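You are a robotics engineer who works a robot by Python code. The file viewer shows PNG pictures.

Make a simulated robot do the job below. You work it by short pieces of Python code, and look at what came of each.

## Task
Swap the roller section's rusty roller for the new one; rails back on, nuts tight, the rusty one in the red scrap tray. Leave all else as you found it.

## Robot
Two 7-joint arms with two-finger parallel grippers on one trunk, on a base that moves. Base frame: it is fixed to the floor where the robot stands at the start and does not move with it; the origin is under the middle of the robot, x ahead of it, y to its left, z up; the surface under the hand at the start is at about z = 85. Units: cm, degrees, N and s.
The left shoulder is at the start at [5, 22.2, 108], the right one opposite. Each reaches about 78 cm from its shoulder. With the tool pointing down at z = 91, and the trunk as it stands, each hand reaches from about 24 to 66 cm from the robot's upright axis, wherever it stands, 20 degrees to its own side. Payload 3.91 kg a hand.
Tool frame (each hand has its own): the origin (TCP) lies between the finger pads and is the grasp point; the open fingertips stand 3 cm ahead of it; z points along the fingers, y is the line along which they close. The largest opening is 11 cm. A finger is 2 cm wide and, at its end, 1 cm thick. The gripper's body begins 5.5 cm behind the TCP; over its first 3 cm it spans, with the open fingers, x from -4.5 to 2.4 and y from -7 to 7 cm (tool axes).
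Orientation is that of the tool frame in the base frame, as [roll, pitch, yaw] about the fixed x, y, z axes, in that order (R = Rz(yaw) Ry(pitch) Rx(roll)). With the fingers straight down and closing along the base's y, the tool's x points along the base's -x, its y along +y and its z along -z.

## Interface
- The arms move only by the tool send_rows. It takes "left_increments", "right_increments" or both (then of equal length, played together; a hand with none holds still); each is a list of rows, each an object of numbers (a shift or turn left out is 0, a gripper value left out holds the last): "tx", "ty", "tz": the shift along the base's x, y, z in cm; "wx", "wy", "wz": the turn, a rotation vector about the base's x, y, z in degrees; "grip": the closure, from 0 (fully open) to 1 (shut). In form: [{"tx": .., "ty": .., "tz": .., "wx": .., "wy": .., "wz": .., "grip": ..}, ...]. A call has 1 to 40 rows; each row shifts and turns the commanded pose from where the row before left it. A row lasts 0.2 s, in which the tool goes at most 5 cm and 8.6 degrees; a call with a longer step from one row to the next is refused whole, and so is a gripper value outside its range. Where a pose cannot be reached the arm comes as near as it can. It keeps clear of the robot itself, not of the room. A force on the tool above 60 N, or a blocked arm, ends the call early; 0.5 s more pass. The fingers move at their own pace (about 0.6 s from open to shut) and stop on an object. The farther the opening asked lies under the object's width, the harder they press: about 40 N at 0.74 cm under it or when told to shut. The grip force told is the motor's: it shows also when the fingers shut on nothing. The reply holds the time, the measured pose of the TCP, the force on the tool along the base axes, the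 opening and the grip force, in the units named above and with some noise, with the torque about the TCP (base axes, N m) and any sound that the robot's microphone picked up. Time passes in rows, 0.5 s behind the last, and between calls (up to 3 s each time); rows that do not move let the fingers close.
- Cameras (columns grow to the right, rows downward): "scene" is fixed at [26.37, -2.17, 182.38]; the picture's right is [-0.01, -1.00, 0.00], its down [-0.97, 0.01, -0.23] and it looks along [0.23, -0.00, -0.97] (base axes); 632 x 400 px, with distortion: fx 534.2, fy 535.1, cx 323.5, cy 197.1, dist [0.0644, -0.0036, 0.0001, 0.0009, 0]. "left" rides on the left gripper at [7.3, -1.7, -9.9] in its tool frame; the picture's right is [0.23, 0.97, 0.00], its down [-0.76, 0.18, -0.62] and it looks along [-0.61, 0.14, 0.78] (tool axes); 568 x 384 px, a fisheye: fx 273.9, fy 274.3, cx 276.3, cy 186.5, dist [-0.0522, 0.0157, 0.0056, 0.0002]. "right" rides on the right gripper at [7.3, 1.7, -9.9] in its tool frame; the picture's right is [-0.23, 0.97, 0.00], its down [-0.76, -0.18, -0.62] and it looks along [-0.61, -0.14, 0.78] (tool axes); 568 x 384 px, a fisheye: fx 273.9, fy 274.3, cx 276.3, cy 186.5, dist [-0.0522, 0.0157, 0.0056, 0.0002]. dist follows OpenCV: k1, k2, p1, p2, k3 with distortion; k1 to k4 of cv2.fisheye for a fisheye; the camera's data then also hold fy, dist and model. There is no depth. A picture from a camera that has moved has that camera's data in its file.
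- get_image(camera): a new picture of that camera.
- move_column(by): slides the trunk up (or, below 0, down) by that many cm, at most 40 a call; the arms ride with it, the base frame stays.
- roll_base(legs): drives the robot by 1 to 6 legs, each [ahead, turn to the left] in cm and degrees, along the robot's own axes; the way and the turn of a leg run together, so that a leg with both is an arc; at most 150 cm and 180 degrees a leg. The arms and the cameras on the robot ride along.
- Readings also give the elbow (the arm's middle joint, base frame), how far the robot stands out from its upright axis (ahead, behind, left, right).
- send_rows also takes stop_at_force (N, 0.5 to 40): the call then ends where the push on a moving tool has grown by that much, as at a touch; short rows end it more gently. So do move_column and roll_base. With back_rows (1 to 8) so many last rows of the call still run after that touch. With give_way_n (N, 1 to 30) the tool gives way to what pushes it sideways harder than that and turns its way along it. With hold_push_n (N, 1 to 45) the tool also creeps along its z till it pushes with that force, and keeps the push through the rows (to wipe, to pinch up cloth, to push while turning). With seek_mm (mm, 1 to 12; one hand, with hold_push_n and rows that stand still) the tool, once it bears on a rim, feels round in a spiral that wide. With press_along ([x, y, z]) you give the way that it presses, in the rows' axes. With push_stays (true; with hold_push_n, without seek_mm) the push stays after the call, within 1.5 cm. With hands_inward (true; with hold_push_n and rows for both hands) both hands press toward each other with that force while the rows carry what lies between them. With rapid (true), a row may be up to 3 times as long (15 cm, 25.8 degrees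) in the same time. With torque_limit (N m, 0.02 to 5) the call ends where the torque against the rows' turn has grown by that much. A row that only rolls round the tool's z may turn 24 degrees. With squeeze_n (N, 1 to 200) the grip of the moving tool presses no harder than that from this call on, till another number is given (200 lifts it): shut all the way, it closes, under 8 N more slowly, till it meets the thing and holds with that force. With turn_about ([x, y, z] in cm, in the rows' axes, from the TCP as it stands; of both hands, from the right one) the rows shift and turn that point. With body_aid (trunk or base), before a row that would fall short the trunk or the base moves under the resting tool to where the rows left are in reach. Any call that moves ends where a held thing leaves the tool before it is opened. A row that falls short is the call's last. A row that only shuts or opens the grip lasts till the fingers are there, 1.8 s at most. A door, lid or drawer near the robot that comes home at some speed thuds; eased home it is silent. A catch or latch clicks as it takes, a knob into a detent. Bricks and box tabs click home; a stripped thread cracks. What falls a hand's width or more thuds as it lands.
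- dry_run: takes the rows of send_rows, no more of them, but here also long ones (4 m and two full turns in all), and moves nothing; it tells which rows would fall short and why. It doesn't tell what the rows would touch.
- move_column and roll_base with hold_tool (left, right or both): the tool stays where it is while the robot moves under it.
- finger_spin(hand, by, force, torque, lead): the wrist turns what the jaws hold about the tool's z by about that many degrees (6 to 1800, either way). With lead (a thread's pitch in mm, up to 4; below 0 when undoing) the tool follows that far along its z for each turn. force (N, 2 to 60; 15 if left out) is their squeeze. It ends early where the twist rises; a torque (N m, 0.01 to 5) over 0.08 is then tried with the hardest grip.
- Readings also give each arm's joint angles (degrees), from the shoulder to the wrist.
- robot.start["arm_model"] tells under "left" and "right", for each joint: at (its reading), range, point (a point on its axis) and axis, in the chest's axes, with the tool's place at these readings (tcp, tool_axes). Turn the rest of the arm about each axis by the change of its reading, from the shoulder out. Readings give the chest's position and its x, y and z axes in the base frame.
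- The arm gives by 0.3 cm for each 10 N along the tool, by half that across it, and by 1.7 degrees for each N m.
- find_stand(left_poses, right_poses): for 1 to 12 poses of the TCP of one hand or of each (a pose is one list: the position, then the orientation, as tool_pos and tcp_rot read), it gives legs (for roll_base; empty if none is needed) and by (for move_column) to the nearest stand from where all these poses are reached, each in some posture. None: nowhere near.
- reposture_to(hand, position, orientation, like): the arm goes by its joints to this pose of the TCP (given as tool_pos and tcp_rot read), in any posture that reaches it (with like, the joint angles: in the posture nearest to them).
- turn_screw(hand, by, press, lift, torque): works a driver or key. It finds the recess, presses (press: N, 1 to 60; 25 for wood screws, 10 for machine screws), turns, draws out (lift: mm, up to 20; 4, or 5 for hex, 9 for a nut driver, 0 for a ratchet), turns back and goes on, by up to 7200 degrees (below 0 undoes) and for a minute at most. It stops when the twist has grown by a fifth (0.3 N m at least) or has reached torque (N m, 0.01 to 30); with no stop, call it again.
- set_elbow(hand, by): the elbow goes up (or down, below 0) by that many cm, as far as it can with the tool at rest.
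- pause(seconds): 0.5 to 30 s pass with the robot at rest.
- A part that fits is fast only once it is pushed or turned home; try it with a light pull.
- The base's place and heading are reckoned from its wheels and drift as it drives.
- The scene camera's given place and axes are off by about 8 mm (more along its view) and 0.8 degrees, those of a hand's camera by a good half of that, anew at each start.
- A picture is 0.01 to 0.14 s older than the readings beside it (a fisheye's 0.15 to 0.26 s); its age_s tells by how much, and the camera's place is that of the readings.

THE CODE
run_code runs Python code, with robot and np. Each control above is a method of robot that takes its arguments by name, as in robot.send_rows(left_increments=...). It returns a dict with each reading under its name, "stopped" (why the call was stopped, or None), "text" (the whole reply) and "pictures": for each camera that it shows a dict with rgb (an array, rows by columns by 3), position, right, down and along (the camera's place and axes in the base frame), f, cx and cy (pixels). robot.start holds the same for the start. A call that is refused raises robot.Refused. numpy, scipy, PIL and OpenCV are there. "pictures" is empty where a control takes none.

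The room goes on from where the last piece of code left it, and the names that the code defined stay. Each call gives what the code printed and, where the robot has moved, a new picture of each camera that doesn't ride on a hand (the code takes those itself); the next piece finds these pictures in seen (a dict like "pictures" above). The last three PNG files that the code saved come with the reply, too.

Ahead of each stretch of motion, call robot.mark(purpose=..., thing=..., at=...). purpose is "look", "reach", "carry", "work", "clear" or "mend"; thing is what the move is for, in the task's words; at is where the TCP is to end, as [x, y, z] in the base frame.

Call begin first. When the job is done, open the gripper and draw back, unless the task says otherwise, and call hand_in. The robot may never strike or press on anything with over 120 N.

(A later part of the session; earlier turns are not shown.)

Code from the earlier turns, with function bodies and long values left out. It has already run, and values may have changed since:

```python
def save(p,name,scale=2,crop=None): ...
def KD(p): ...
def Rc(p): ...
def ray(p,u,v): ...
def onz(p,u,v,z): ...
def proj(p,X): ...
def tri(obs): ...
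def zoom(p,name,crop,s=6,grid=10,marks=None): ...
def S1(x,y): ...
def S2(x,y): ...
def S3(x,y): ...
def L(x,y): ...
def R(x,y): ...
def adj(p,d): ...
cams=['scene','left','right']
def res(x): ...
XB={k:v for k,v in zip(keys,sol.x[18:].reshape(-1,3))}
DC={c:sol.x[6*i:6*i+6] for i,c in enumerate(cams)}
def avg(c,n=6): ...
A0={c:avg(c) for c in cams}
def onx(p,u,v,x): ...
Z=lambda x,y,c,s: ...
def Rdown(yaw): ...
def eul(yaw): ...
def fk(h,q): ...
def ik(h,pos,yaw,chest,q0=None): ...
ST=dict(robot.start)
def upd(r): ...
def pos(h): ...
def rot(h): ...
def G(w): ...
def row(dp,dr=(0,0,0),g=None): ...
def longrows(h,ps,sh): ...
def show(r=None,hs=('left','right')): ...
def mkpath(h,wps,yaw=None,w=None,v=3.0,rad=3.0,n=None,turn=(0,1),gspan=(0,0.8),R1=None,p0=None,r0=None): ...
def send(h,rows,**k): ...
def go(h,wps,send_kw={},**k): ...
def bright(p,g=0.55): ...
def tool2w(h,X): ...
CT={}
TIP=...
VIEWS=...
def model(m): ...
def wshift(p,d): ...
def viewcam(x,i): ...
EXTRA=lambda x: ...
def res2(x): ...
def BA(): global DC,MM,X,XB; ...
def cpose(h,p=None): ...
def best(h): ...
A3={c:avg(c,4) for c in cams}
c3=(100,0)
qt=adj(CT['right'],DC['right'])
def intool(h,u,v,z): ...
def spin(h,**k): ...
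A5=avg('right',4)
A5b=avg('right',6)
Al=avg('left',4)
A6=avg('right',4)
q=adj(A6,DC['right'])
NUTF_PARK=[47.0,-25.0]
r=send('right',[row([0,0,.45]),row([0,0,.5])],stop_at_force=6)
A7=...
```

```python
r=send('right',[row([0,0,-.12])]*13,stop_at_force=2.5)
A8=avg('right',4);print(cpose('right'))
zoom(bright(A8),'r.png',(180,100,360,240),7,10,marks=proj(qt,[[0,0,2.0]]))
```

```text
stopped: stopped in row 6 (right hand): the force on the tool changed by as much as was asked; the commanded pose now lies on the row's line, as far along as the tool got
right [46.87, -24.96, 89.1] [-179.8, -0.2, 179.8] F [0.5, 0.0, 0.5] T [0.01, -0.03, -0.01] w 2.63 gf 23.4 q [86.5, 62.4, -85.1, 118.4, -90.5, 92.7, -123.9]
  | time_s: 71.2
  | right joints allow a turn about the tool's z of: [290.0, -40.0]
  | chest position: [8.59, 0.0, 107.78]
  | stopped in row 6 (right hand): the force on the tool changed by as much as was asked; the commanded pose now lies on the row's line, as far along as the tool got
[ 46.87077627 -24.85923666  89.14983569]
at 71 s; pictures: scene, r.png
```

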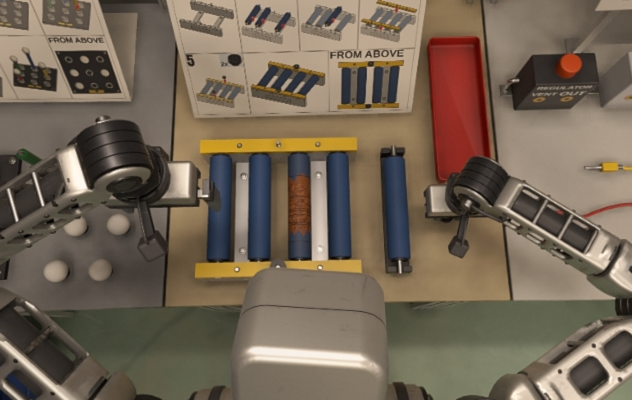

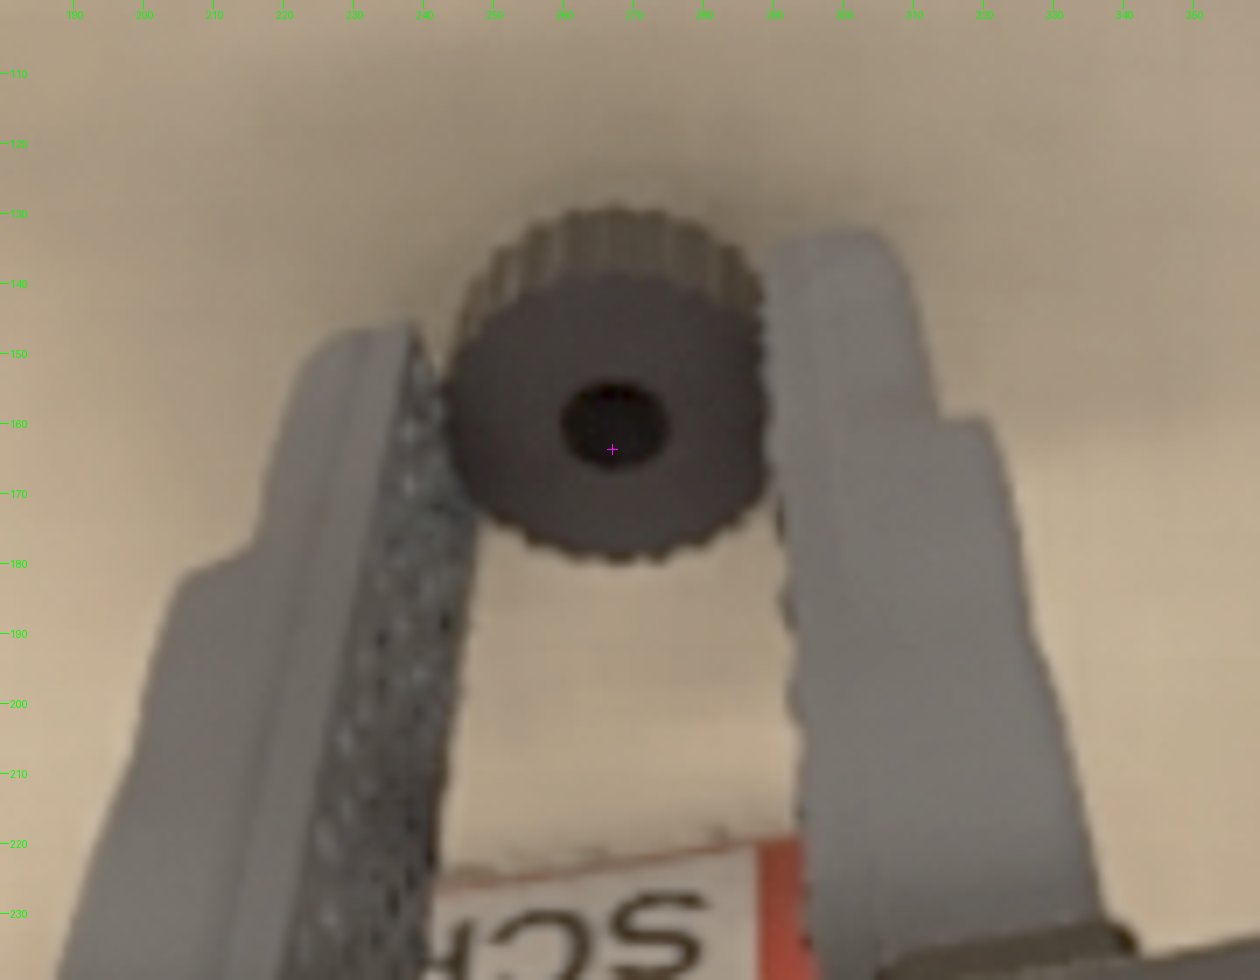

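```python
NUTF_SET=best('right');print(NUTF_SET)
robot.mark(purpose='clear',thing='far nut',at=[46.5,-24,97.5])
p=best('right')
rows=[row([0,0,0],g=G(4.2))]+mkpath('right',[[p[0],p[1],93],[46.3,-23.5,97.5]],p0=p,yaw=0,v=3,rad=2)
send('right',rows)
A9=avg('right',4)
robot.mark(purpose='reach',thing='far rail',at=[59.27,5.3,94.0])
rows=mkpath('left',[[59.27,5.3,103],[59.27,5.3,97.5]],p0=best('left'),yaw=-90,w=4.0,rad=5,turn=(0,.9))
print(robot.dry_run(left_increments=rows)['text'],len(rows))
send('left',rows)
A10={c:avg(c,4) for c in cams}
q=adj(A10['left'],DC['left']);print(cpose('left'))
zoom(bright(A10['left'],.7),'l.png',(100,0,480,280),4,20,marks=proj(q,list(XB.values())))
zoom(bright(A9,.7),'r.png',(60,0,520,300),3,20)
```

```text
[ 46.87038813 -24.90961833  89.12491785]
stopped: None
right [46.4, -23.53, 97.55] [179.9, 0.0, -179.7] F [0.0, 0.1, -0.2] T [0.0, 0.01, 0.01] w 4.22 gf 0.0 q [95.0, 59.3, -78.0, 117.3, -79.9, 103.1, -120.6]
  | time_s: 72.9
  | right joints allow a turn about the tool's z of: [290.0, -50.0]
  | chest position: [8.59, 0.0, 107.78]
every row is in reach 17
stopped: None
left [59.33, 5.2, 97.49] [179.9, 0.0, 89.8] F [0.1, 0.4, 0.6] T [-0.01, -0.03, 0.01] w 3.88 gf 0.1 q [101.3, 15.5, -90.7, 72.8, 99.6, -95.5, -32.6]
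  | time_s: 76.6
  | left joints allow a turn about the tool's z of: [140.0, -210.0]
  | chest position: [8.59, 0.0, 107.78]
[59.32709825  5.23457097 97.52585952]
at 77 s; pictures: scene, l.png, r.png
```

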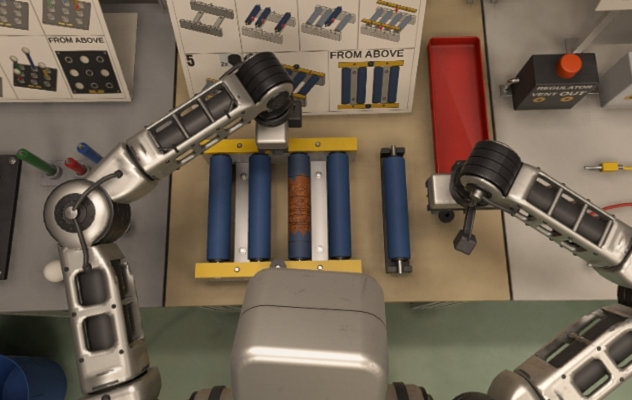

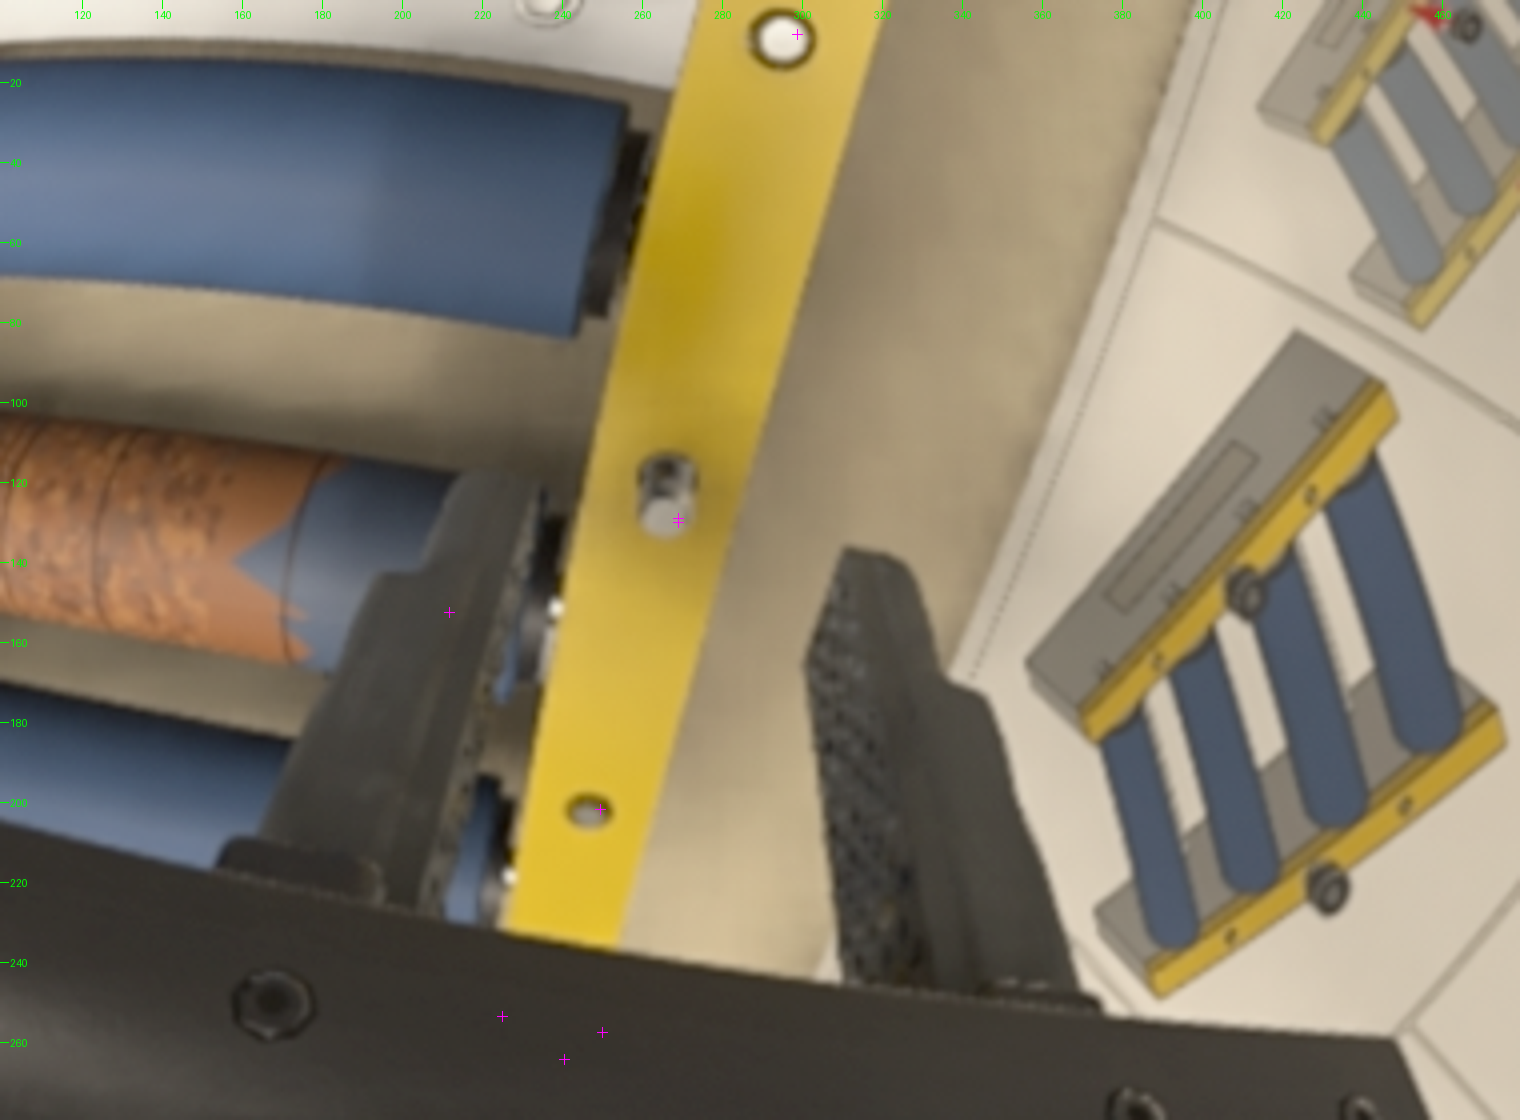

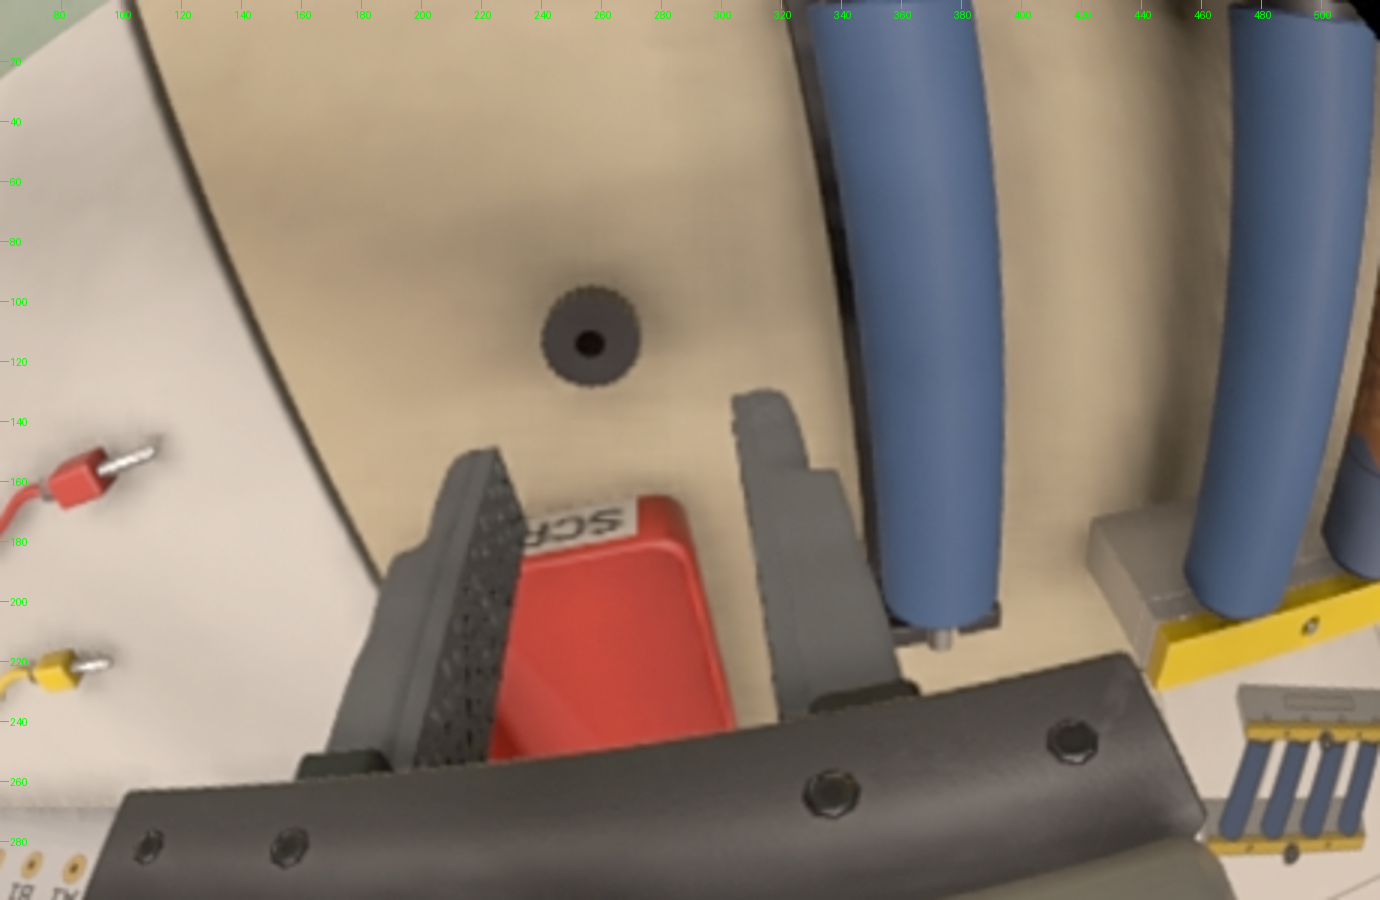

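```python
VIEWS.append(('left',A10['left'],dict(nutF=Z(664,517,c3,4),pinFL=Z(782,39,c3,4),pinFR=Z(589,811,c3,4)),0))
TIP['left']+=[(3.88,1,1,Z(845,546,c3,4)),(3.88,-1,1,Z(802,660,c3,4)),(3.88,1,-1,Z(545,480,c3,4))]
c4=(60,0)
VIEWS.append(('right',A9,dict(axF=Z(941,643,c4,3),pinFR=Z(1311,626,c4,3),F_Rn=Z(1168,636,c4,3),F_Rf=Z(1159,690,c4,3)),0))
s=BA()
print(X[40:].reshape(-1,6).round(2))
q=adj(A10['left'],DC['left'])
for z in (91.4,91.6,91.8):
    a,b=onz(q,*Z(782,39,c3,4),z),onz(q,*Z(589,811,c3,4),z);print(z,a.round(2),b.round(2),np.linalg.norm(a-b).round(2),((a+b)/2).round(2))
q9=adj(A9,DC['right']);print('nut parked',onz(q9,*Z(590,344,c4,3),86.6),tri([(q9,*Z(590,344,c4,3)),(adj(A8,DC['right']),*Z(615,425,(180,100),7))]))
q7=adj(A7['right'],DC['right'])
def ony(p,u,v,y):
    o,d=ray(p,u,v); return o+d*(y-o[1])/d[1]
zoom(bright(A7['right'],.7),'r.png',(450,190,540,300),10,10)
```

```text
cost 78.1844283548201 283
[[-0.05 -0.36  0.46  0.51  0.15  0.6 ]
 [ 0.27  0.09  0.54 -0.09  0.42 -0.19]
 [ 0.55 -0.37 -0.27 -0.03 -0.27  0.18]]
[('cx', 48.23, 0.05), ('cy', 5.33, 0.04), ('yw', -0.0, 0.11), ('a', 10.97, 0.03), ('hw', 1.2, 0.01), ('hl', 13.97, 0.04), ('po', 6.99, 0.02), ('zt', 91.67, 0.11), ('zs', 93.11, 0.12), ('zn', 93.29, 0.12), ('sx', 6.99, 0.03), ('sz', 85.93, 0.14), ('nx', 48.29, 0.08), ('ny', -15.75, 0.07), ('nyaw', -0.14, 0.17), ('nl', 11.83, 0.04), ('nz', 87.65, 0.14), ('fw', 0.93, 0.01), ('fz', 2.99, 0.08), ('dx', 0.1, 0.07), ('dy', 0.0, 0.07), ('dyaw', 0.07, 0.08)]
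{'nutFt': [59.2, 5.33, 93.29], 'nutNt': [37.26, 5.33, 93.29]}
[[-0.   -0.    0.   -0.    0.   -0.  ]
 [ 0.   -0.04  0.02 -0.03 -0.01  0.01]
 [ 0.01  0.04 -0.02  0.03 -0.01 -0.  ]
 [ 0.02 -0.02 -0.07  0.02  0.   -0.05]
 [-0.03 -0.04  0.03  0.01  0.02 -0.09]
 [-0.04  0.05 -0.03  0.01  0.01  0.01]
 [-0.07  0.01  0.03 -0.02  0.04  0.06]
 [ 0.1   0.06  0.04  0.02 -0.02  0.02]
 [ 0.02 -0.06 -0.01 -0.04 -0.   -0.02]]
91.4 [59.12 12.22 91.4 ] [59.1  -1.95 91.4 ] 14.17 [59.11  5.14 91.4 ]
91.6 [59.1  12.22 91.6 ] [59.08 -1.77 91.6 ] 13.99 [59.09  5.23 91.6 ]
91.8 [59.09 12.22 91.8 ] [59.07 -1.58 91.8 ] 13.8 [59.08  5.32 91.8 ]
nut parked [ 47.1020219  -24.96823486  86.6       ] (array([ 47.3 , -25.03,  86.11]), [0.03, 0.03])
at 77 s; pictures: r.png
```

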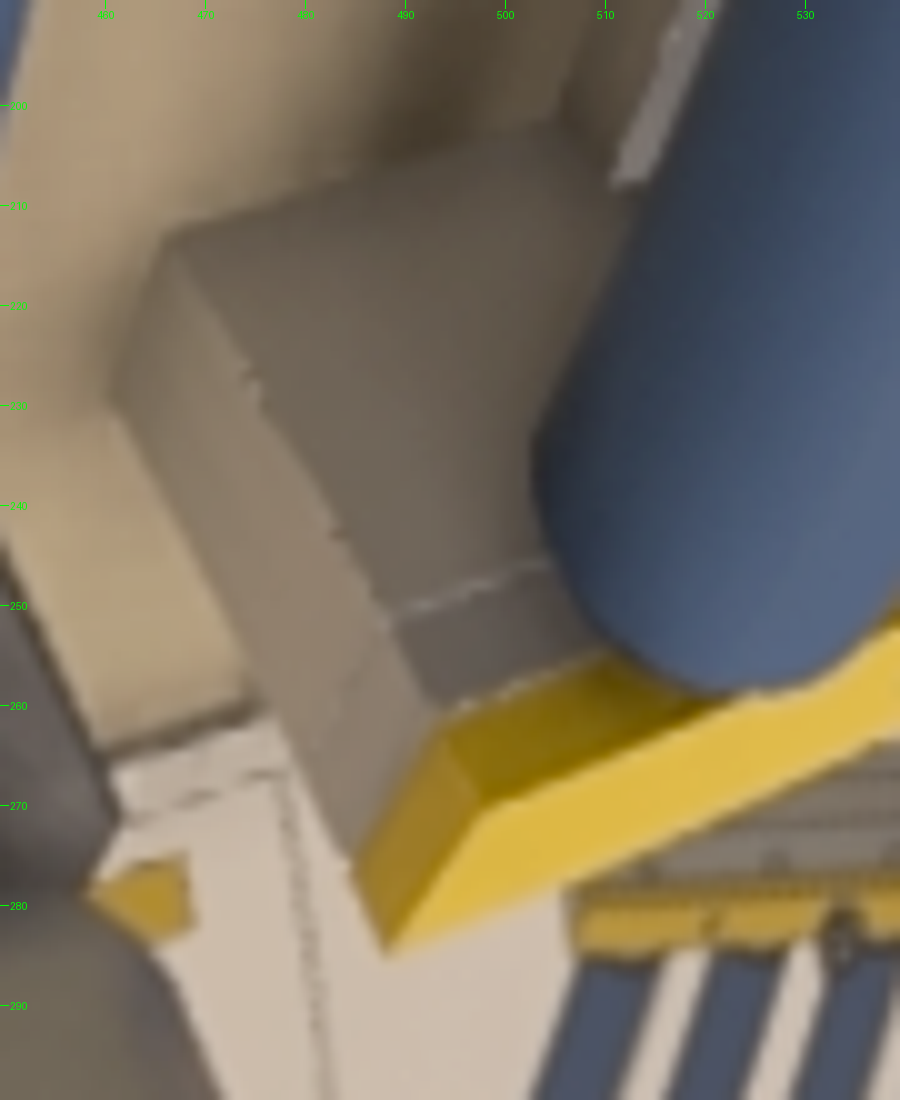

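```python
c7=(450,190)
print([onx(q7,*Z(x,y,c7,10),58.0).round(2) for x,y in [(168,238),(388,618),(437,725),(485,815)]])
robot.mark(purpose='reach',thing='far rail',at=[59.12,5.28,93.88])
go('left',[[59.12,5.28,96],[59.12,5.28,93.88]],p0=best('left'),yaw=-90,w=3.4,rad=1,v=1.2)
A11=avg('left',4);print(cpose('left'))
qtl=adj(CT['left'],DC['left'])
zoom(bright(A11,.7),'l.png',(100,0,480,280),4,20,marks=proj(qtl,[[0,0,2.3],[0,0,.8],[-7,0,2.3],[7,0,2.3]]))
```

```text
[array([58.  , -8.65, 84.52]), array([58.  , -8.64, 89.27]), array([58.  , -8.71, 90.43]), array([58.  , -8.68, 91.4 ])]
stopped: None
left [58.99, 5.35, 93.89] [180.0, -0.1, 90.2] F [0.2, 0.2, -0.4] T [-0.01, -0.01, 0.01] w 3.32 gf 0.1 q [98.7, 16.4, -93.6, 75.3, 98.2, -91.1, -31.0]
  | time_s: 78.1
  | left joints allow a turn about the tool's z of: [140.0, -220.0]
  | chest position: [8.59, 0.0, 107.77]
[59.1529504   5.32763934 93.84868695]
at 78 s; pictures: scene, l.png
```

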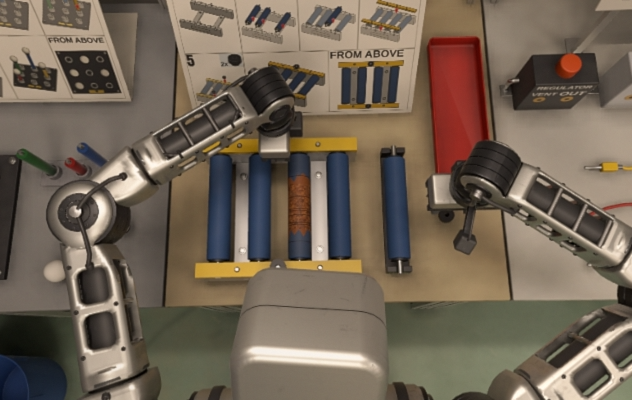

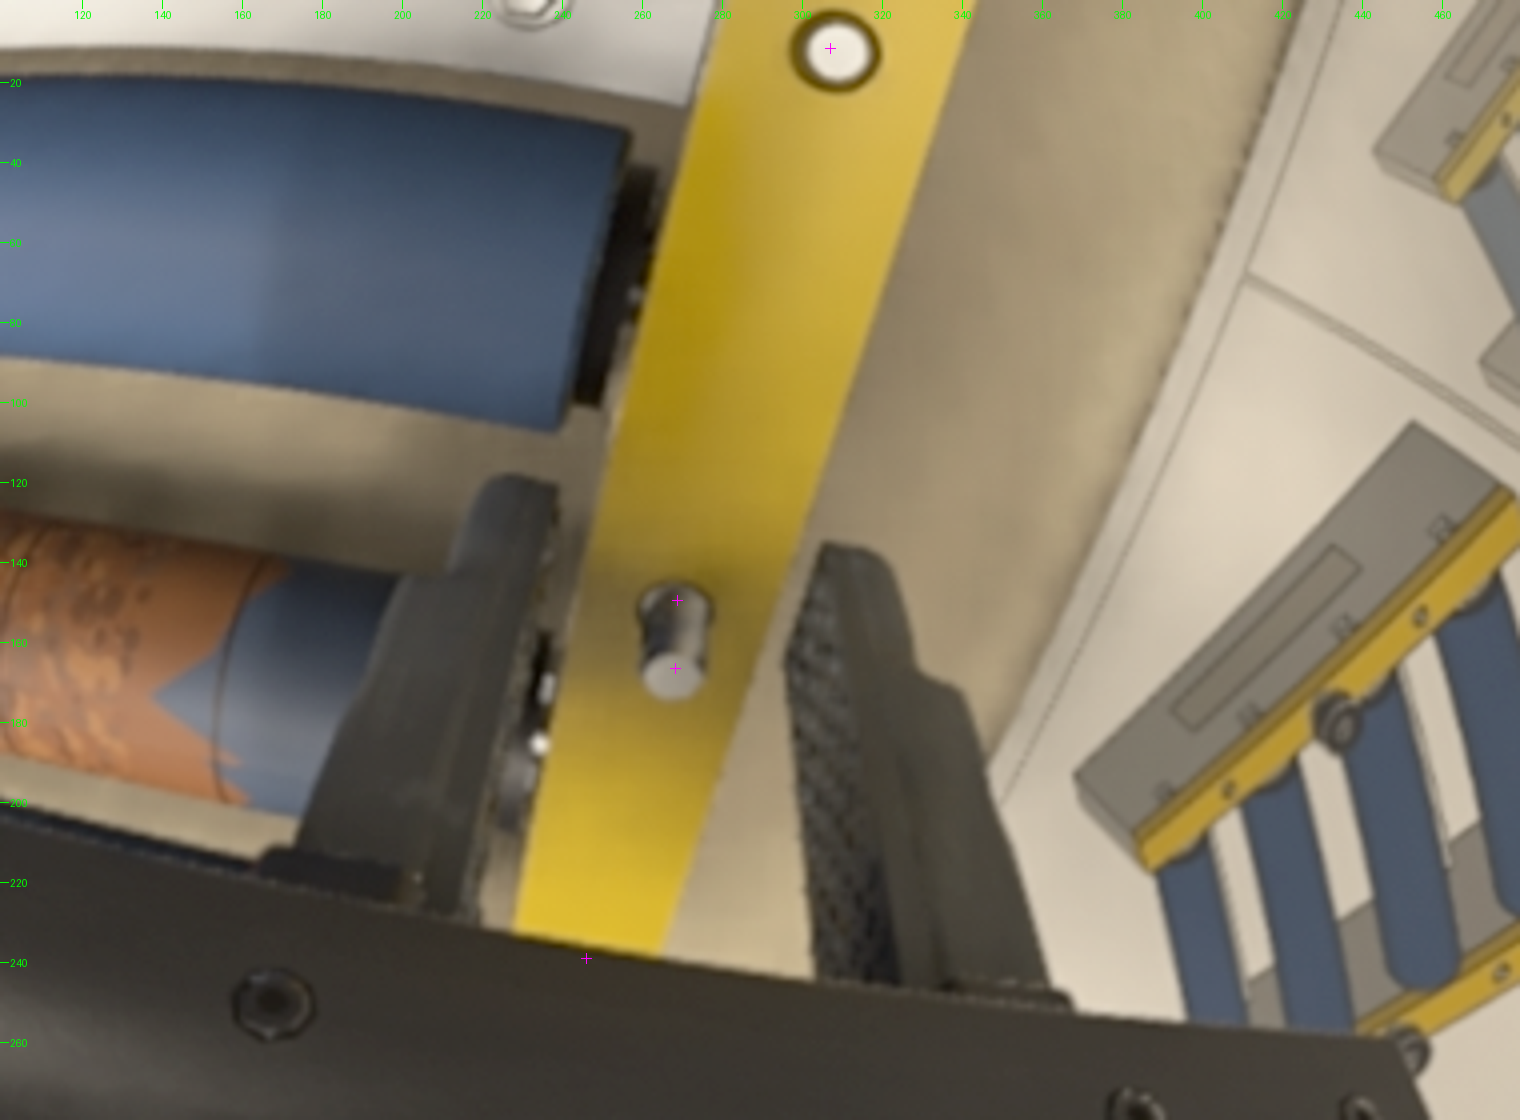

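```python
send('left',[row([0,0,0],g=1),row([0,0,0])],squeeze_n=50)
RF_POSE=(best('left'),rot('left'));B0=avg('left',4);print(RF_POSE[0])
robot.mark(purpose='carry',thing='far rail',at=[50.5,22.6,88.25])
r=send('left',[row([0,0,z]) for z in (.25,.4,.5,.5,.5,.5,.5)],stop_at_force=12)
RF_UP=(best('left'),rot('left'));B1=avg('left',4);print(RF_UP[0])
mk=proj(qtl,[[0,0,2.3],[0,0,.8],[-7,0,2.3],[7,0,2.3]])
zoom(bright(B0,.7),'l0.png',(100,0,480,280),3,20,marks=mk)
zoom(bright(B1,.7),'l.png',(100,0,480,280),3,20,marks=mk)
B1r=avg('right',4);zoom(bright(B1r,.7),'r.png',(400,150,568,290),6,20)
```

```text
stopped: None
left [58.97, 5.35, 93.91] [180.0, -0.1, 90.2] F [-1.0, -0.9, 1.4] T [0.01, 0.03, -0.01] w 2.38 gf 39.8 q [98.7, 16.4, -93.6, 75.3, 98.2, -91.2, -31.1]
  | time_s: 78.9
  | left joints allow a turn about the tool's z of: [140.0, -220.0]
  | chest position: [8.59, 0.0, 107.77]
[59.05598588  5.33886779 93.88874167]
stopped: stopped in row 4 (left hand): the force on the tool changed by as much as was asked; the commanded pose now lies on the row's line, as far along as the tool got
left [58.98, 5.36, 93.91] [-179.8, -0.1, 90.2] F [0.1, -0.2, 0.4] T [-0.04, 0.11, -0.1] w 2.38 gf 40.2 q [98.4, 16.4, -93.2, 75.2, 98.1, -91.5, -31.2]
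  | time_s: 80.2
  | left joints allow a turn about the tool's z of: [140.0, -220.0]
  | chest position: [8.61, 0.0, 107.78]
  | stopped in row 4 (left hand): the force on the tool changed by as much as was asked; the commanded pose now lies on the row's line, as far along as the tool got
[59.0522834   5.27258124 93.8441494 ]
at 80 s; pictures: scene, l0.png, l.png, r.png
```

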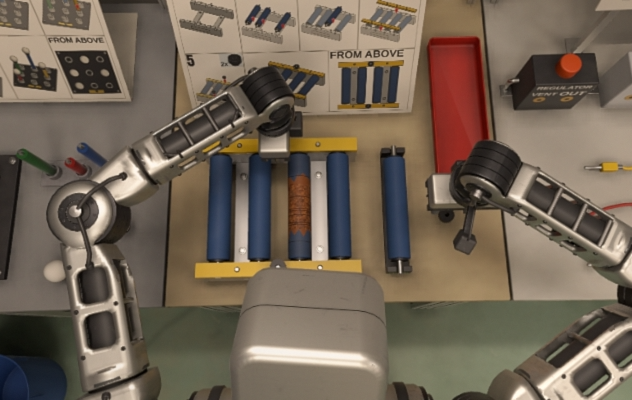

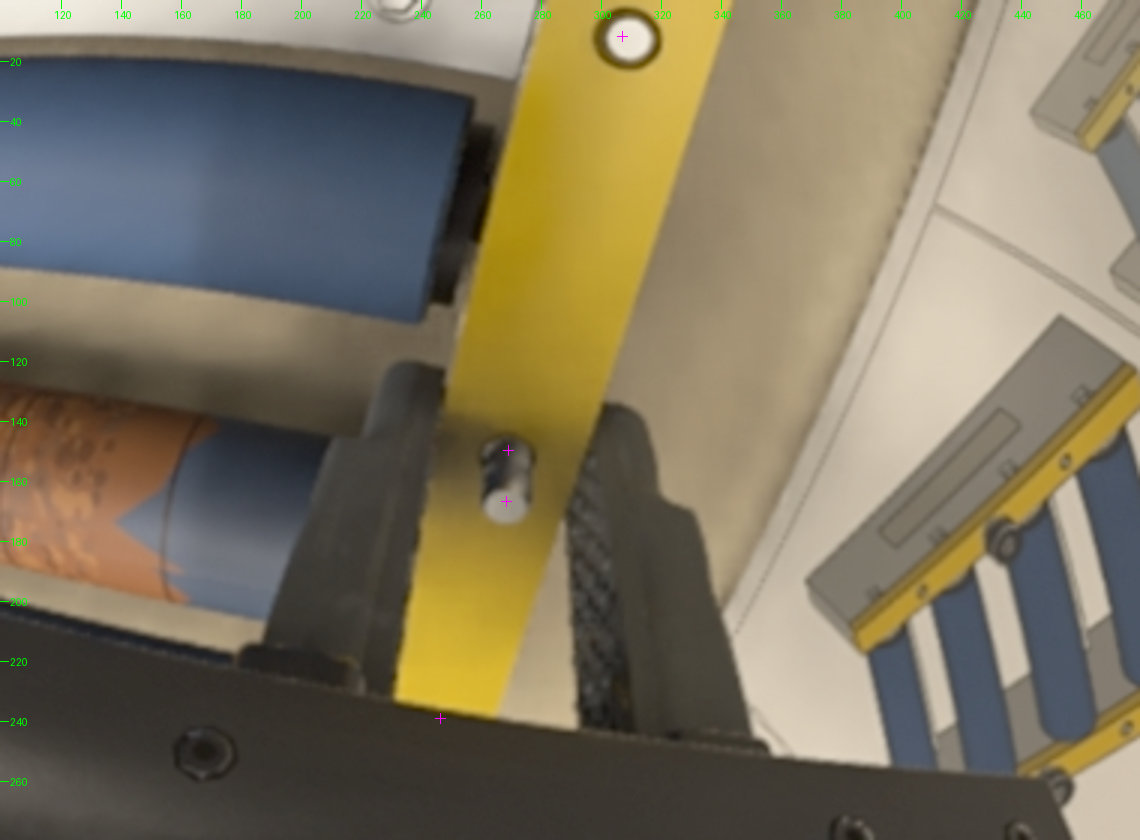

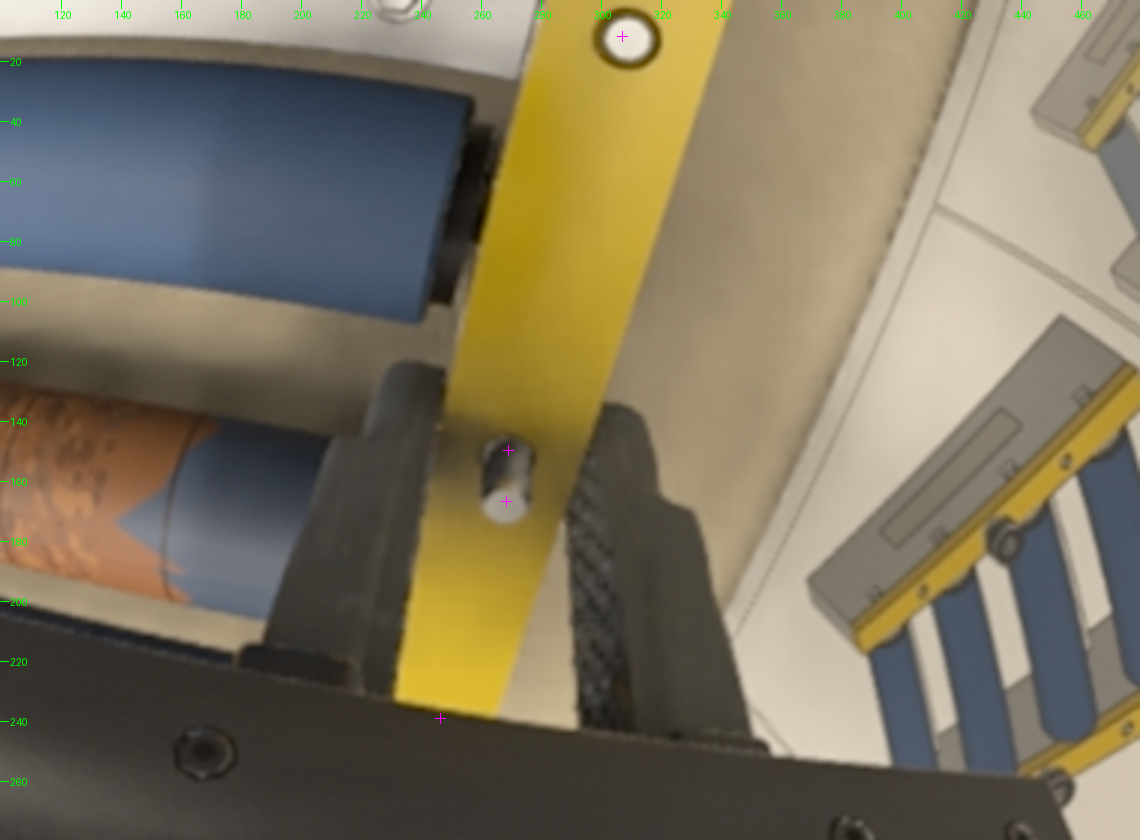

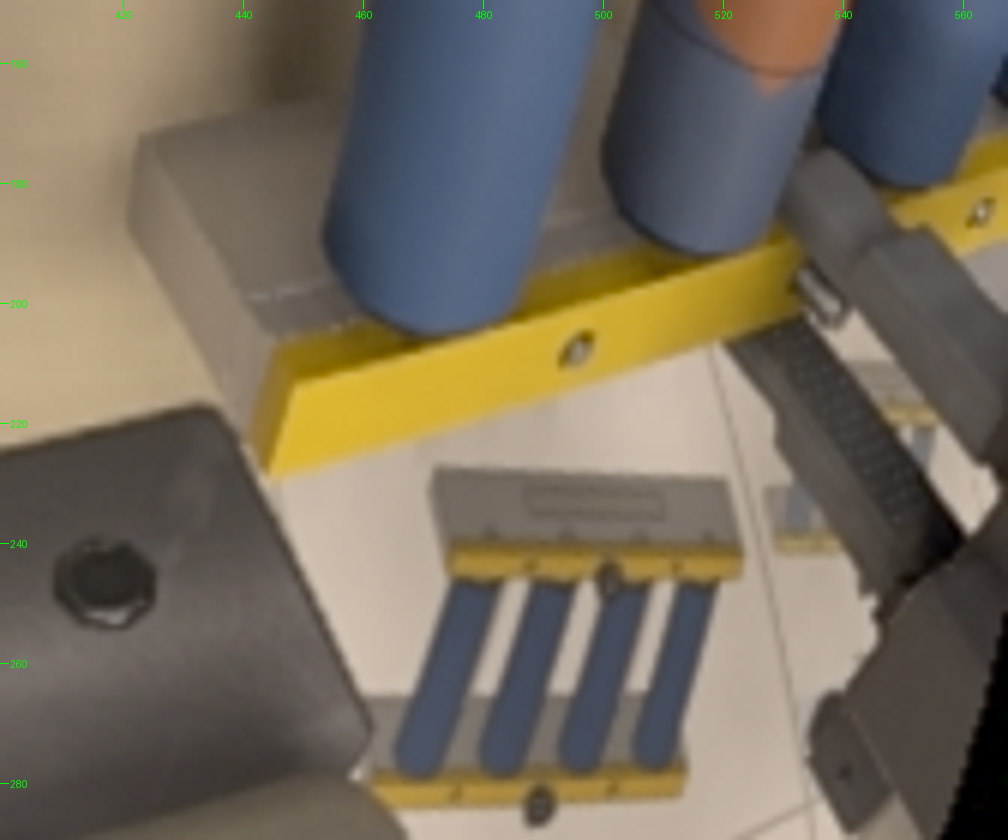

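```python
B1r=avg('right',10);q=adj(B1r,DC['right']);cc=(400,150)
print('rail end',[onx(q,*Z(x,y,cc,6),58.0).round(2) for x,y in [(140,133),(247,299),(272,343),(297,385)]])
print('pins',onx(q,*Z(575,350,cc,6),59.2),onx(q,*Z(980,213,cc,6),59.2),'stud',onx(q,*Z(833,318,cc,6),59.2))
pts=[[x,y,z] for x in(58.0,57.0) for y in (4.4,6.25) for z in (90.8,)]+[[58,4.4,91.8],[58,-8.67,91.8],[58,-8.67,90.8],[58,-8.67,85],[59.2,12.33,91.8],[59.2,-1.67,91.8]]
zoom(bright(B1r,.7),'r.png',(490,160,568,220),14,10,marks=proj(q,pts))
for z in (2.0,2.15,2.3):
    a,b=intool('left',*Z(836,51,c3,4),z),intool('left',*Z(676,612,c3,4),z);print(z,a.round(2),b.round(2),np.linalg.norm(a-b).round(2))
```

```text
rail end [array([58.  , -8.64, 84.8 ]), array([58.  , -8.61, 89.6 ]), array([58.  , -8.64, 90.71]), array([58.  , -8.63, 91.72])]
pins [59.2        -1.72822268 91.70855344] [59.2        12.28996554 91.69878001] stud [59.2         5.15062464 92.94849402]
2.0 [6.99 0.03 2.  ] [ 0.02 -0.02  2.  ] 6.97
2.15 [6.99 0.05 2.15] [-0.07 -0.    2.15] 7.06
2.3 [6.99 0.06 2.3 ] [-0.16  0.01  2.3 ] 7.16
at 80 s; pictures: r.png
```

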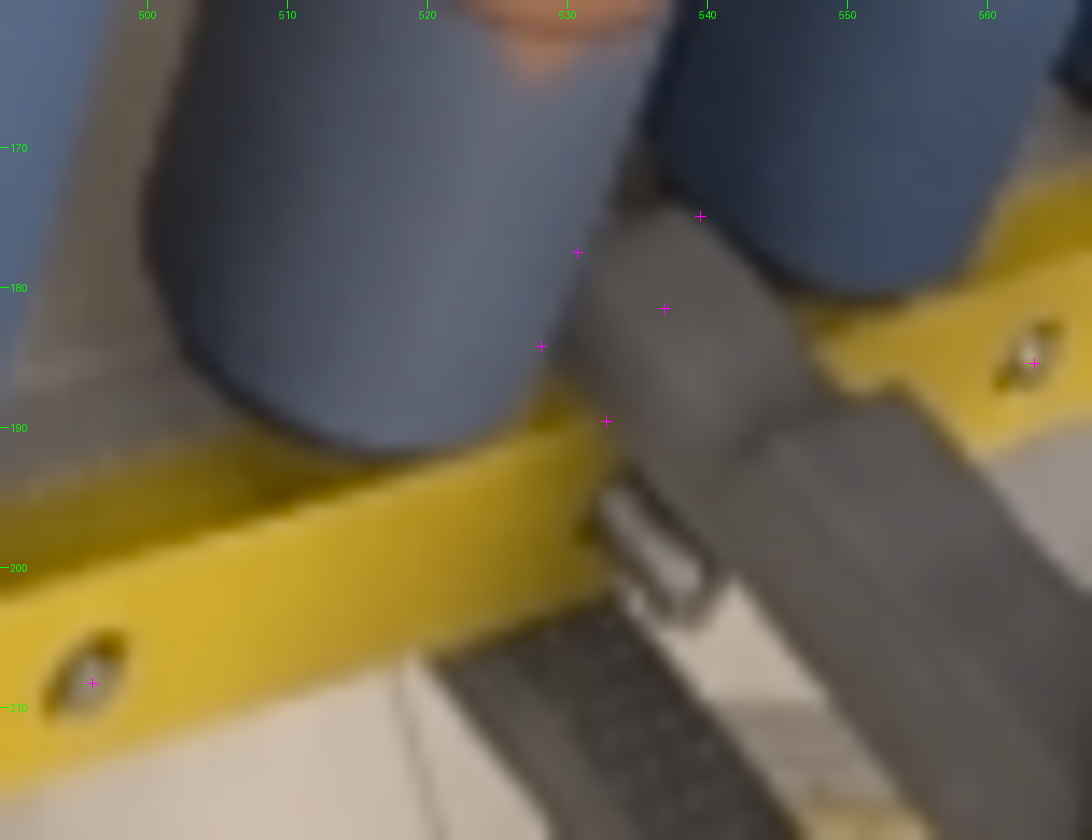

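```python
robot.mark(purpose='mend',thing='far rail',at=[59.06,5.3,94.17])
send('left',[row([0,0,0],g=G(3.0)),row([0,0,.3]),row([0,0,0]),row([0,0,0],g=1),row([0,0,0])])
RF_POSE=(best('left'),rot('left'));B0=avg('left',4);print(RF_POSE[0])
robot.mark(purpose='carry',thing='far rail',at=[50.5,22.6,88.3])
r=send('left',[row([0,0,z]) for z in (.25,.4,.5,.5,.5,.5,.5)],stop_at_force=12)
RF_UP=(best('left'),rot('left'));B1=avg('left',4);print(RF_UP[0])
zoom(bright(B0,.7),'l0.png',(100,0,480,280),3,20,marks=mk)
zoom(bright(B1,.7),'l.png',(100,0,480,280),3,20,marks=mk)
B1r=avg('right',4);zoom(bright(B1r,.7),'r.png',(400,150,568,290),6,20)
```

```text
stopped: None
left [59.16, 5.22, 94.11] [-179.9, -0.1, 90.2] F [-0.5, 0.0, 0.2] T [0.03, 0.01, 0.02] w 2.36 gf 40.1 q [98.7, 16.3, -92.9, 74.8, 98.3, -91.9, -31.4]
  | time_s: 82.0
  | left joints allow a turn about the tool's z of: [140.0, -220.0]
  | chest position: [8.59, 0.0, 107.77]
[59.16025134  5.29879972 94.23293162]
stopped: None
left [59.13, 5.37, 97.44] [-179.8, -0.1, 90.2] F [-0.5, 0.6, -1.3] T [0.01, 0.02, -0.01] w 2.36 gf 40.0 q [101.3, 15.8, -90.9, 73.2, 99.9, -95.4, -32.1]
  | time_s: 83.8
  | left joints allow a turn about the tool's z of: [140.0, -210.0]
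  | chest position: [8.6, 0.0, 107.76]
[59.1360428   5.37204716 97.44635458]
at 84 s; pictures: scene, l0.png, l.png, r.png
```

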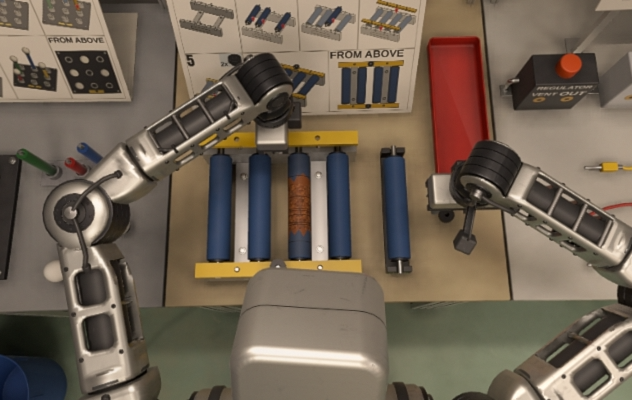

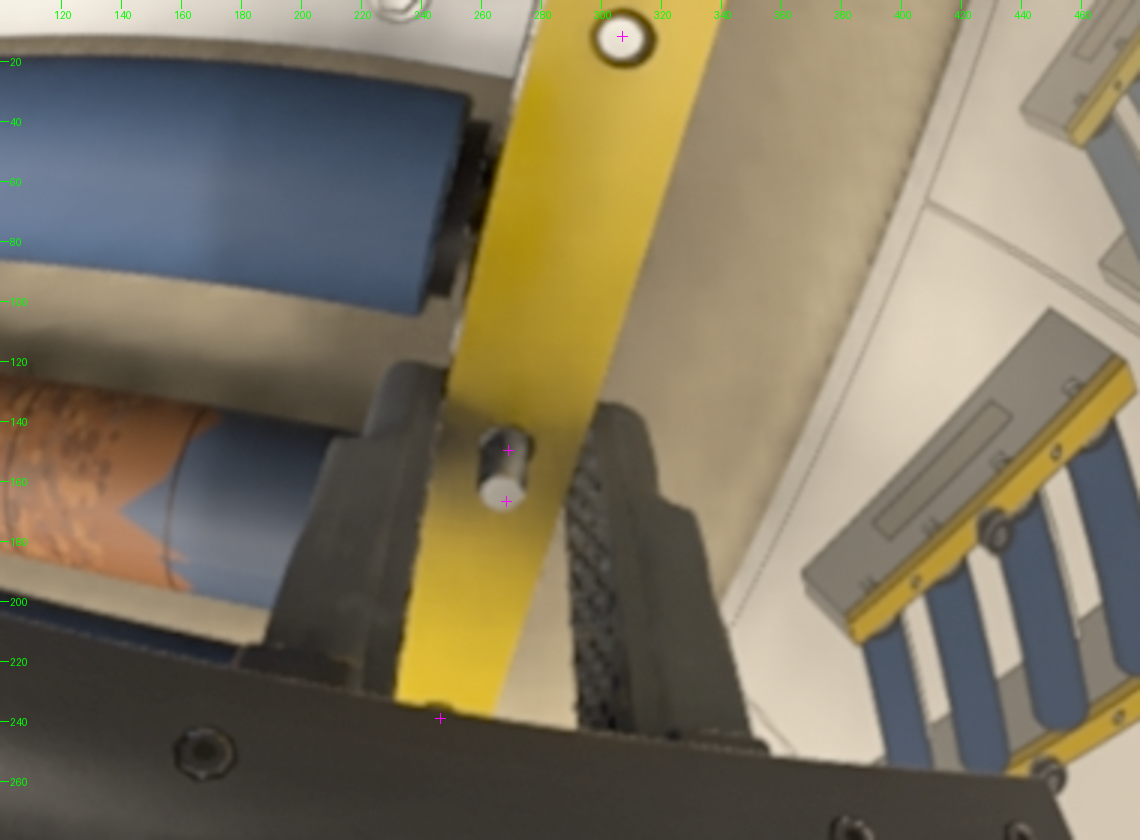

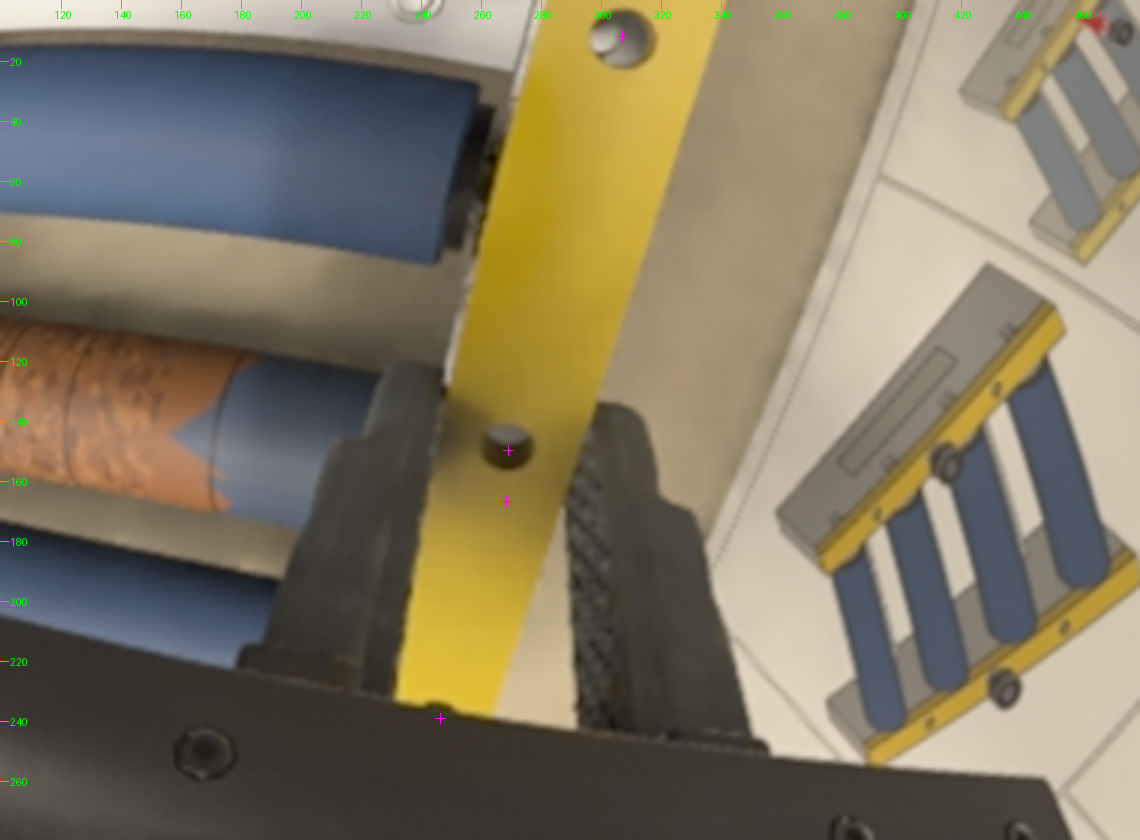

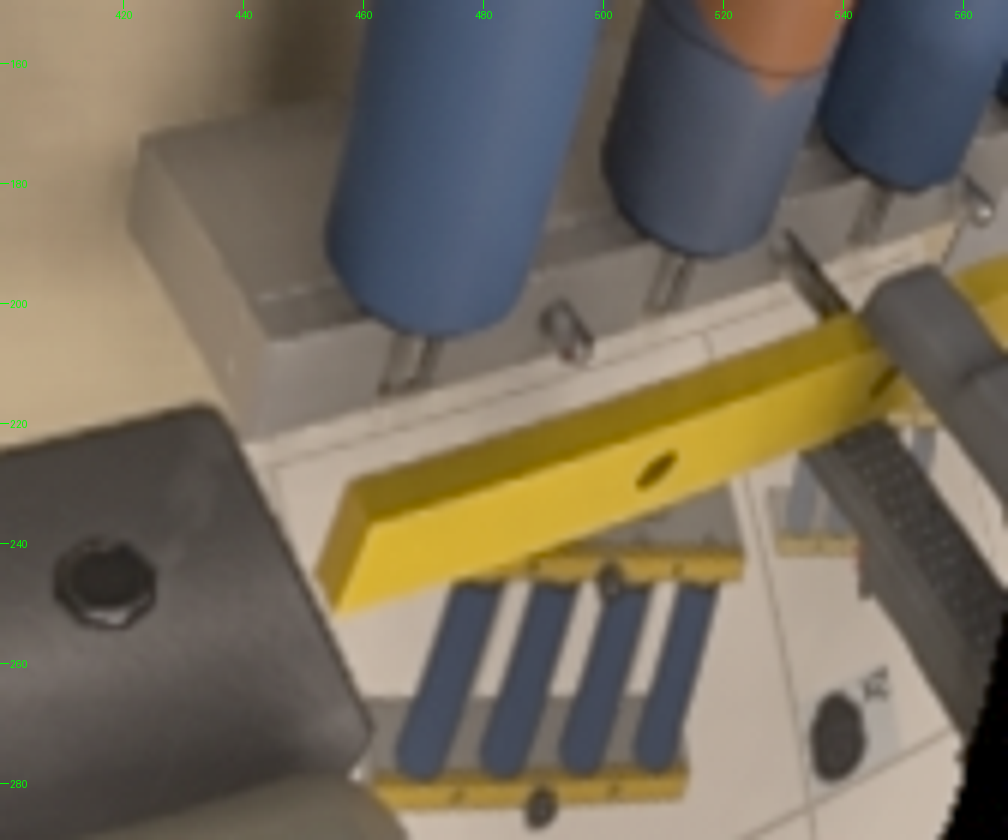

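```python
qs=adj(A0['scene'],DC['scene'])
print('strip edge',onz(qs,166,290,85),onz(qs,173,140,85))
p=best('left');RPARK=[50.5,22.6]
def chain(h,segs,p0=None,r0=None):
    p=best(h) if p0 is None else p0; r=rot(h) if r0 is None else r0; out=[]
    for sg in segs:
        out+=mkpath(h,p0=p,r0=r,**sg);p=np.array(sg['wps'][-1],float)
        if sg.get('yaw') is not None: r=Rdown(sg['yaw'])
    return out
def sm(t,a,b):
    u=np.clip((t-a)/(b-a),0,1);return u*u*(3-2*u)
def arch(h,to,ztop,n,yaw=None,w=None,up=(0,.3),mid=(.1,.8),down=(.65,1),p0=None,R1=None,gs=(.2,.7)):
    """rise, cross (and turn) and sink in one flowing move"""
    p0=best(h) if p0 is None else np.array(p0,float);to=np.array(to,float);t=np.linspace(0,1,n+1);f=sm(t,*mid)
    Pp=p0+np.outer(f,to-p0);Pp[:,2]=p0[2]+(ztop-p0[2])*sm(t,*up)+(to[2]-ztop)*sm(t,*down)
    r1=R1 if R1 is not None else (rot(h) if yaw is None else Rdown(yaw))
    rv=np.degrees((r1*rot(h).inv()).as_rotvec());g0=G(ST[h+'_grip_width']);fg=sm(t,*gs)
    rows=[row(Pp[i+1]-Pp[i],rv*(f[i+1]-f[i]),None if w is None or fg[i+1]==0 else g0+(G(w)-g0)*fg[i+1]) for i in range(n)]
    print('max step',np.linalg.norm(np.diff(Pp,axis=0),axis=1).max().round(2),(np.diff(f).max()*np.linalg.norm(rv)).round(1))
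    arch.P=Pp
    return rows
rows=arch('left',RPARK+[89.1],99,23,yaw=0,up=(0,.2),mid=(0,.72),down=(.62,1))
print(arch.P.round(1)[12:])
print(robot.dry_run(left_increments=rows)['text'])
r=send('left',rows)
if r['stopped'] is None:
    r=send('left',[row([0,0,-.12])]*11,stop_at_force=3)
B2=avg('left',4);print(best('left'))
zoom(bright(B2,.7),'l.png',(0,0,568,300),2,20,marks=mk)
```

```text
strip edge [34.59263126 25.80501065 85.        ] [62.87698719 25.95658501 85.        ]
max step 1.74 8.1
[[52.1 19.4 99. ]
 [51.5 20.6 99. ]
 [51.1 21.5 99. ]
 [50.7 22.2 98.8]
 [50.5 22.5 98. ]
 [50.5 22.6 96.7]
 [50.5 22.6 95.1]
 [50.5 22.6 93.4]
 [50.5 22.6 91.8]
 [50.5 22.6 90.4]
 [50.5 22.6 89.5]
 [50.5 22.6 89.1]]
every row is in reach
stopped: None
left [50.48, 22.58, 89.12] [179.8, 0.2, 179.8] F [-0.2, 0.5, -1.6] T [0.03, 0.02, -0.01] w 2.36 gf 40.0 q [99.8, 53.7, -101.4, 110.1, 94.0, -84.7, 55.4]
  | time_s: 88.7
  | left joints allow a turn about the tool's z of: [220.0, -110.0]
  | chest position: [8.69, 0.1, 107.74]
stopped: stopped in row 10 (left hand): the force on the tool changed by as much as was asked; the commanded pose now lies on the row's line, as far along as the tool got
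left [50.46, 22.56, 88.29] [179.8, 0.1, 179.8] F [0.1, 0.2, -1.8] T [-0.02, 0.04, -0.01] w 2.36 gf 39.4 q [98.7, 53.6, -101.7, 110.1, 93.2, -83.9, 55.5]
  | time_s: 91.1
  | left joints allow a turn about the tool's z of: [220.0, -110.0]
  | chest position: [8.68, 0.1, 107.74]
  | stopped in row 10 (left hand): the force on the tool changed by as much as was asked; the commanded pose now lies on the row's line, as far along as the tool got
[50.44656438 22.53169455 88.24750999]
at 91 s; pictures: scene, l.png
```

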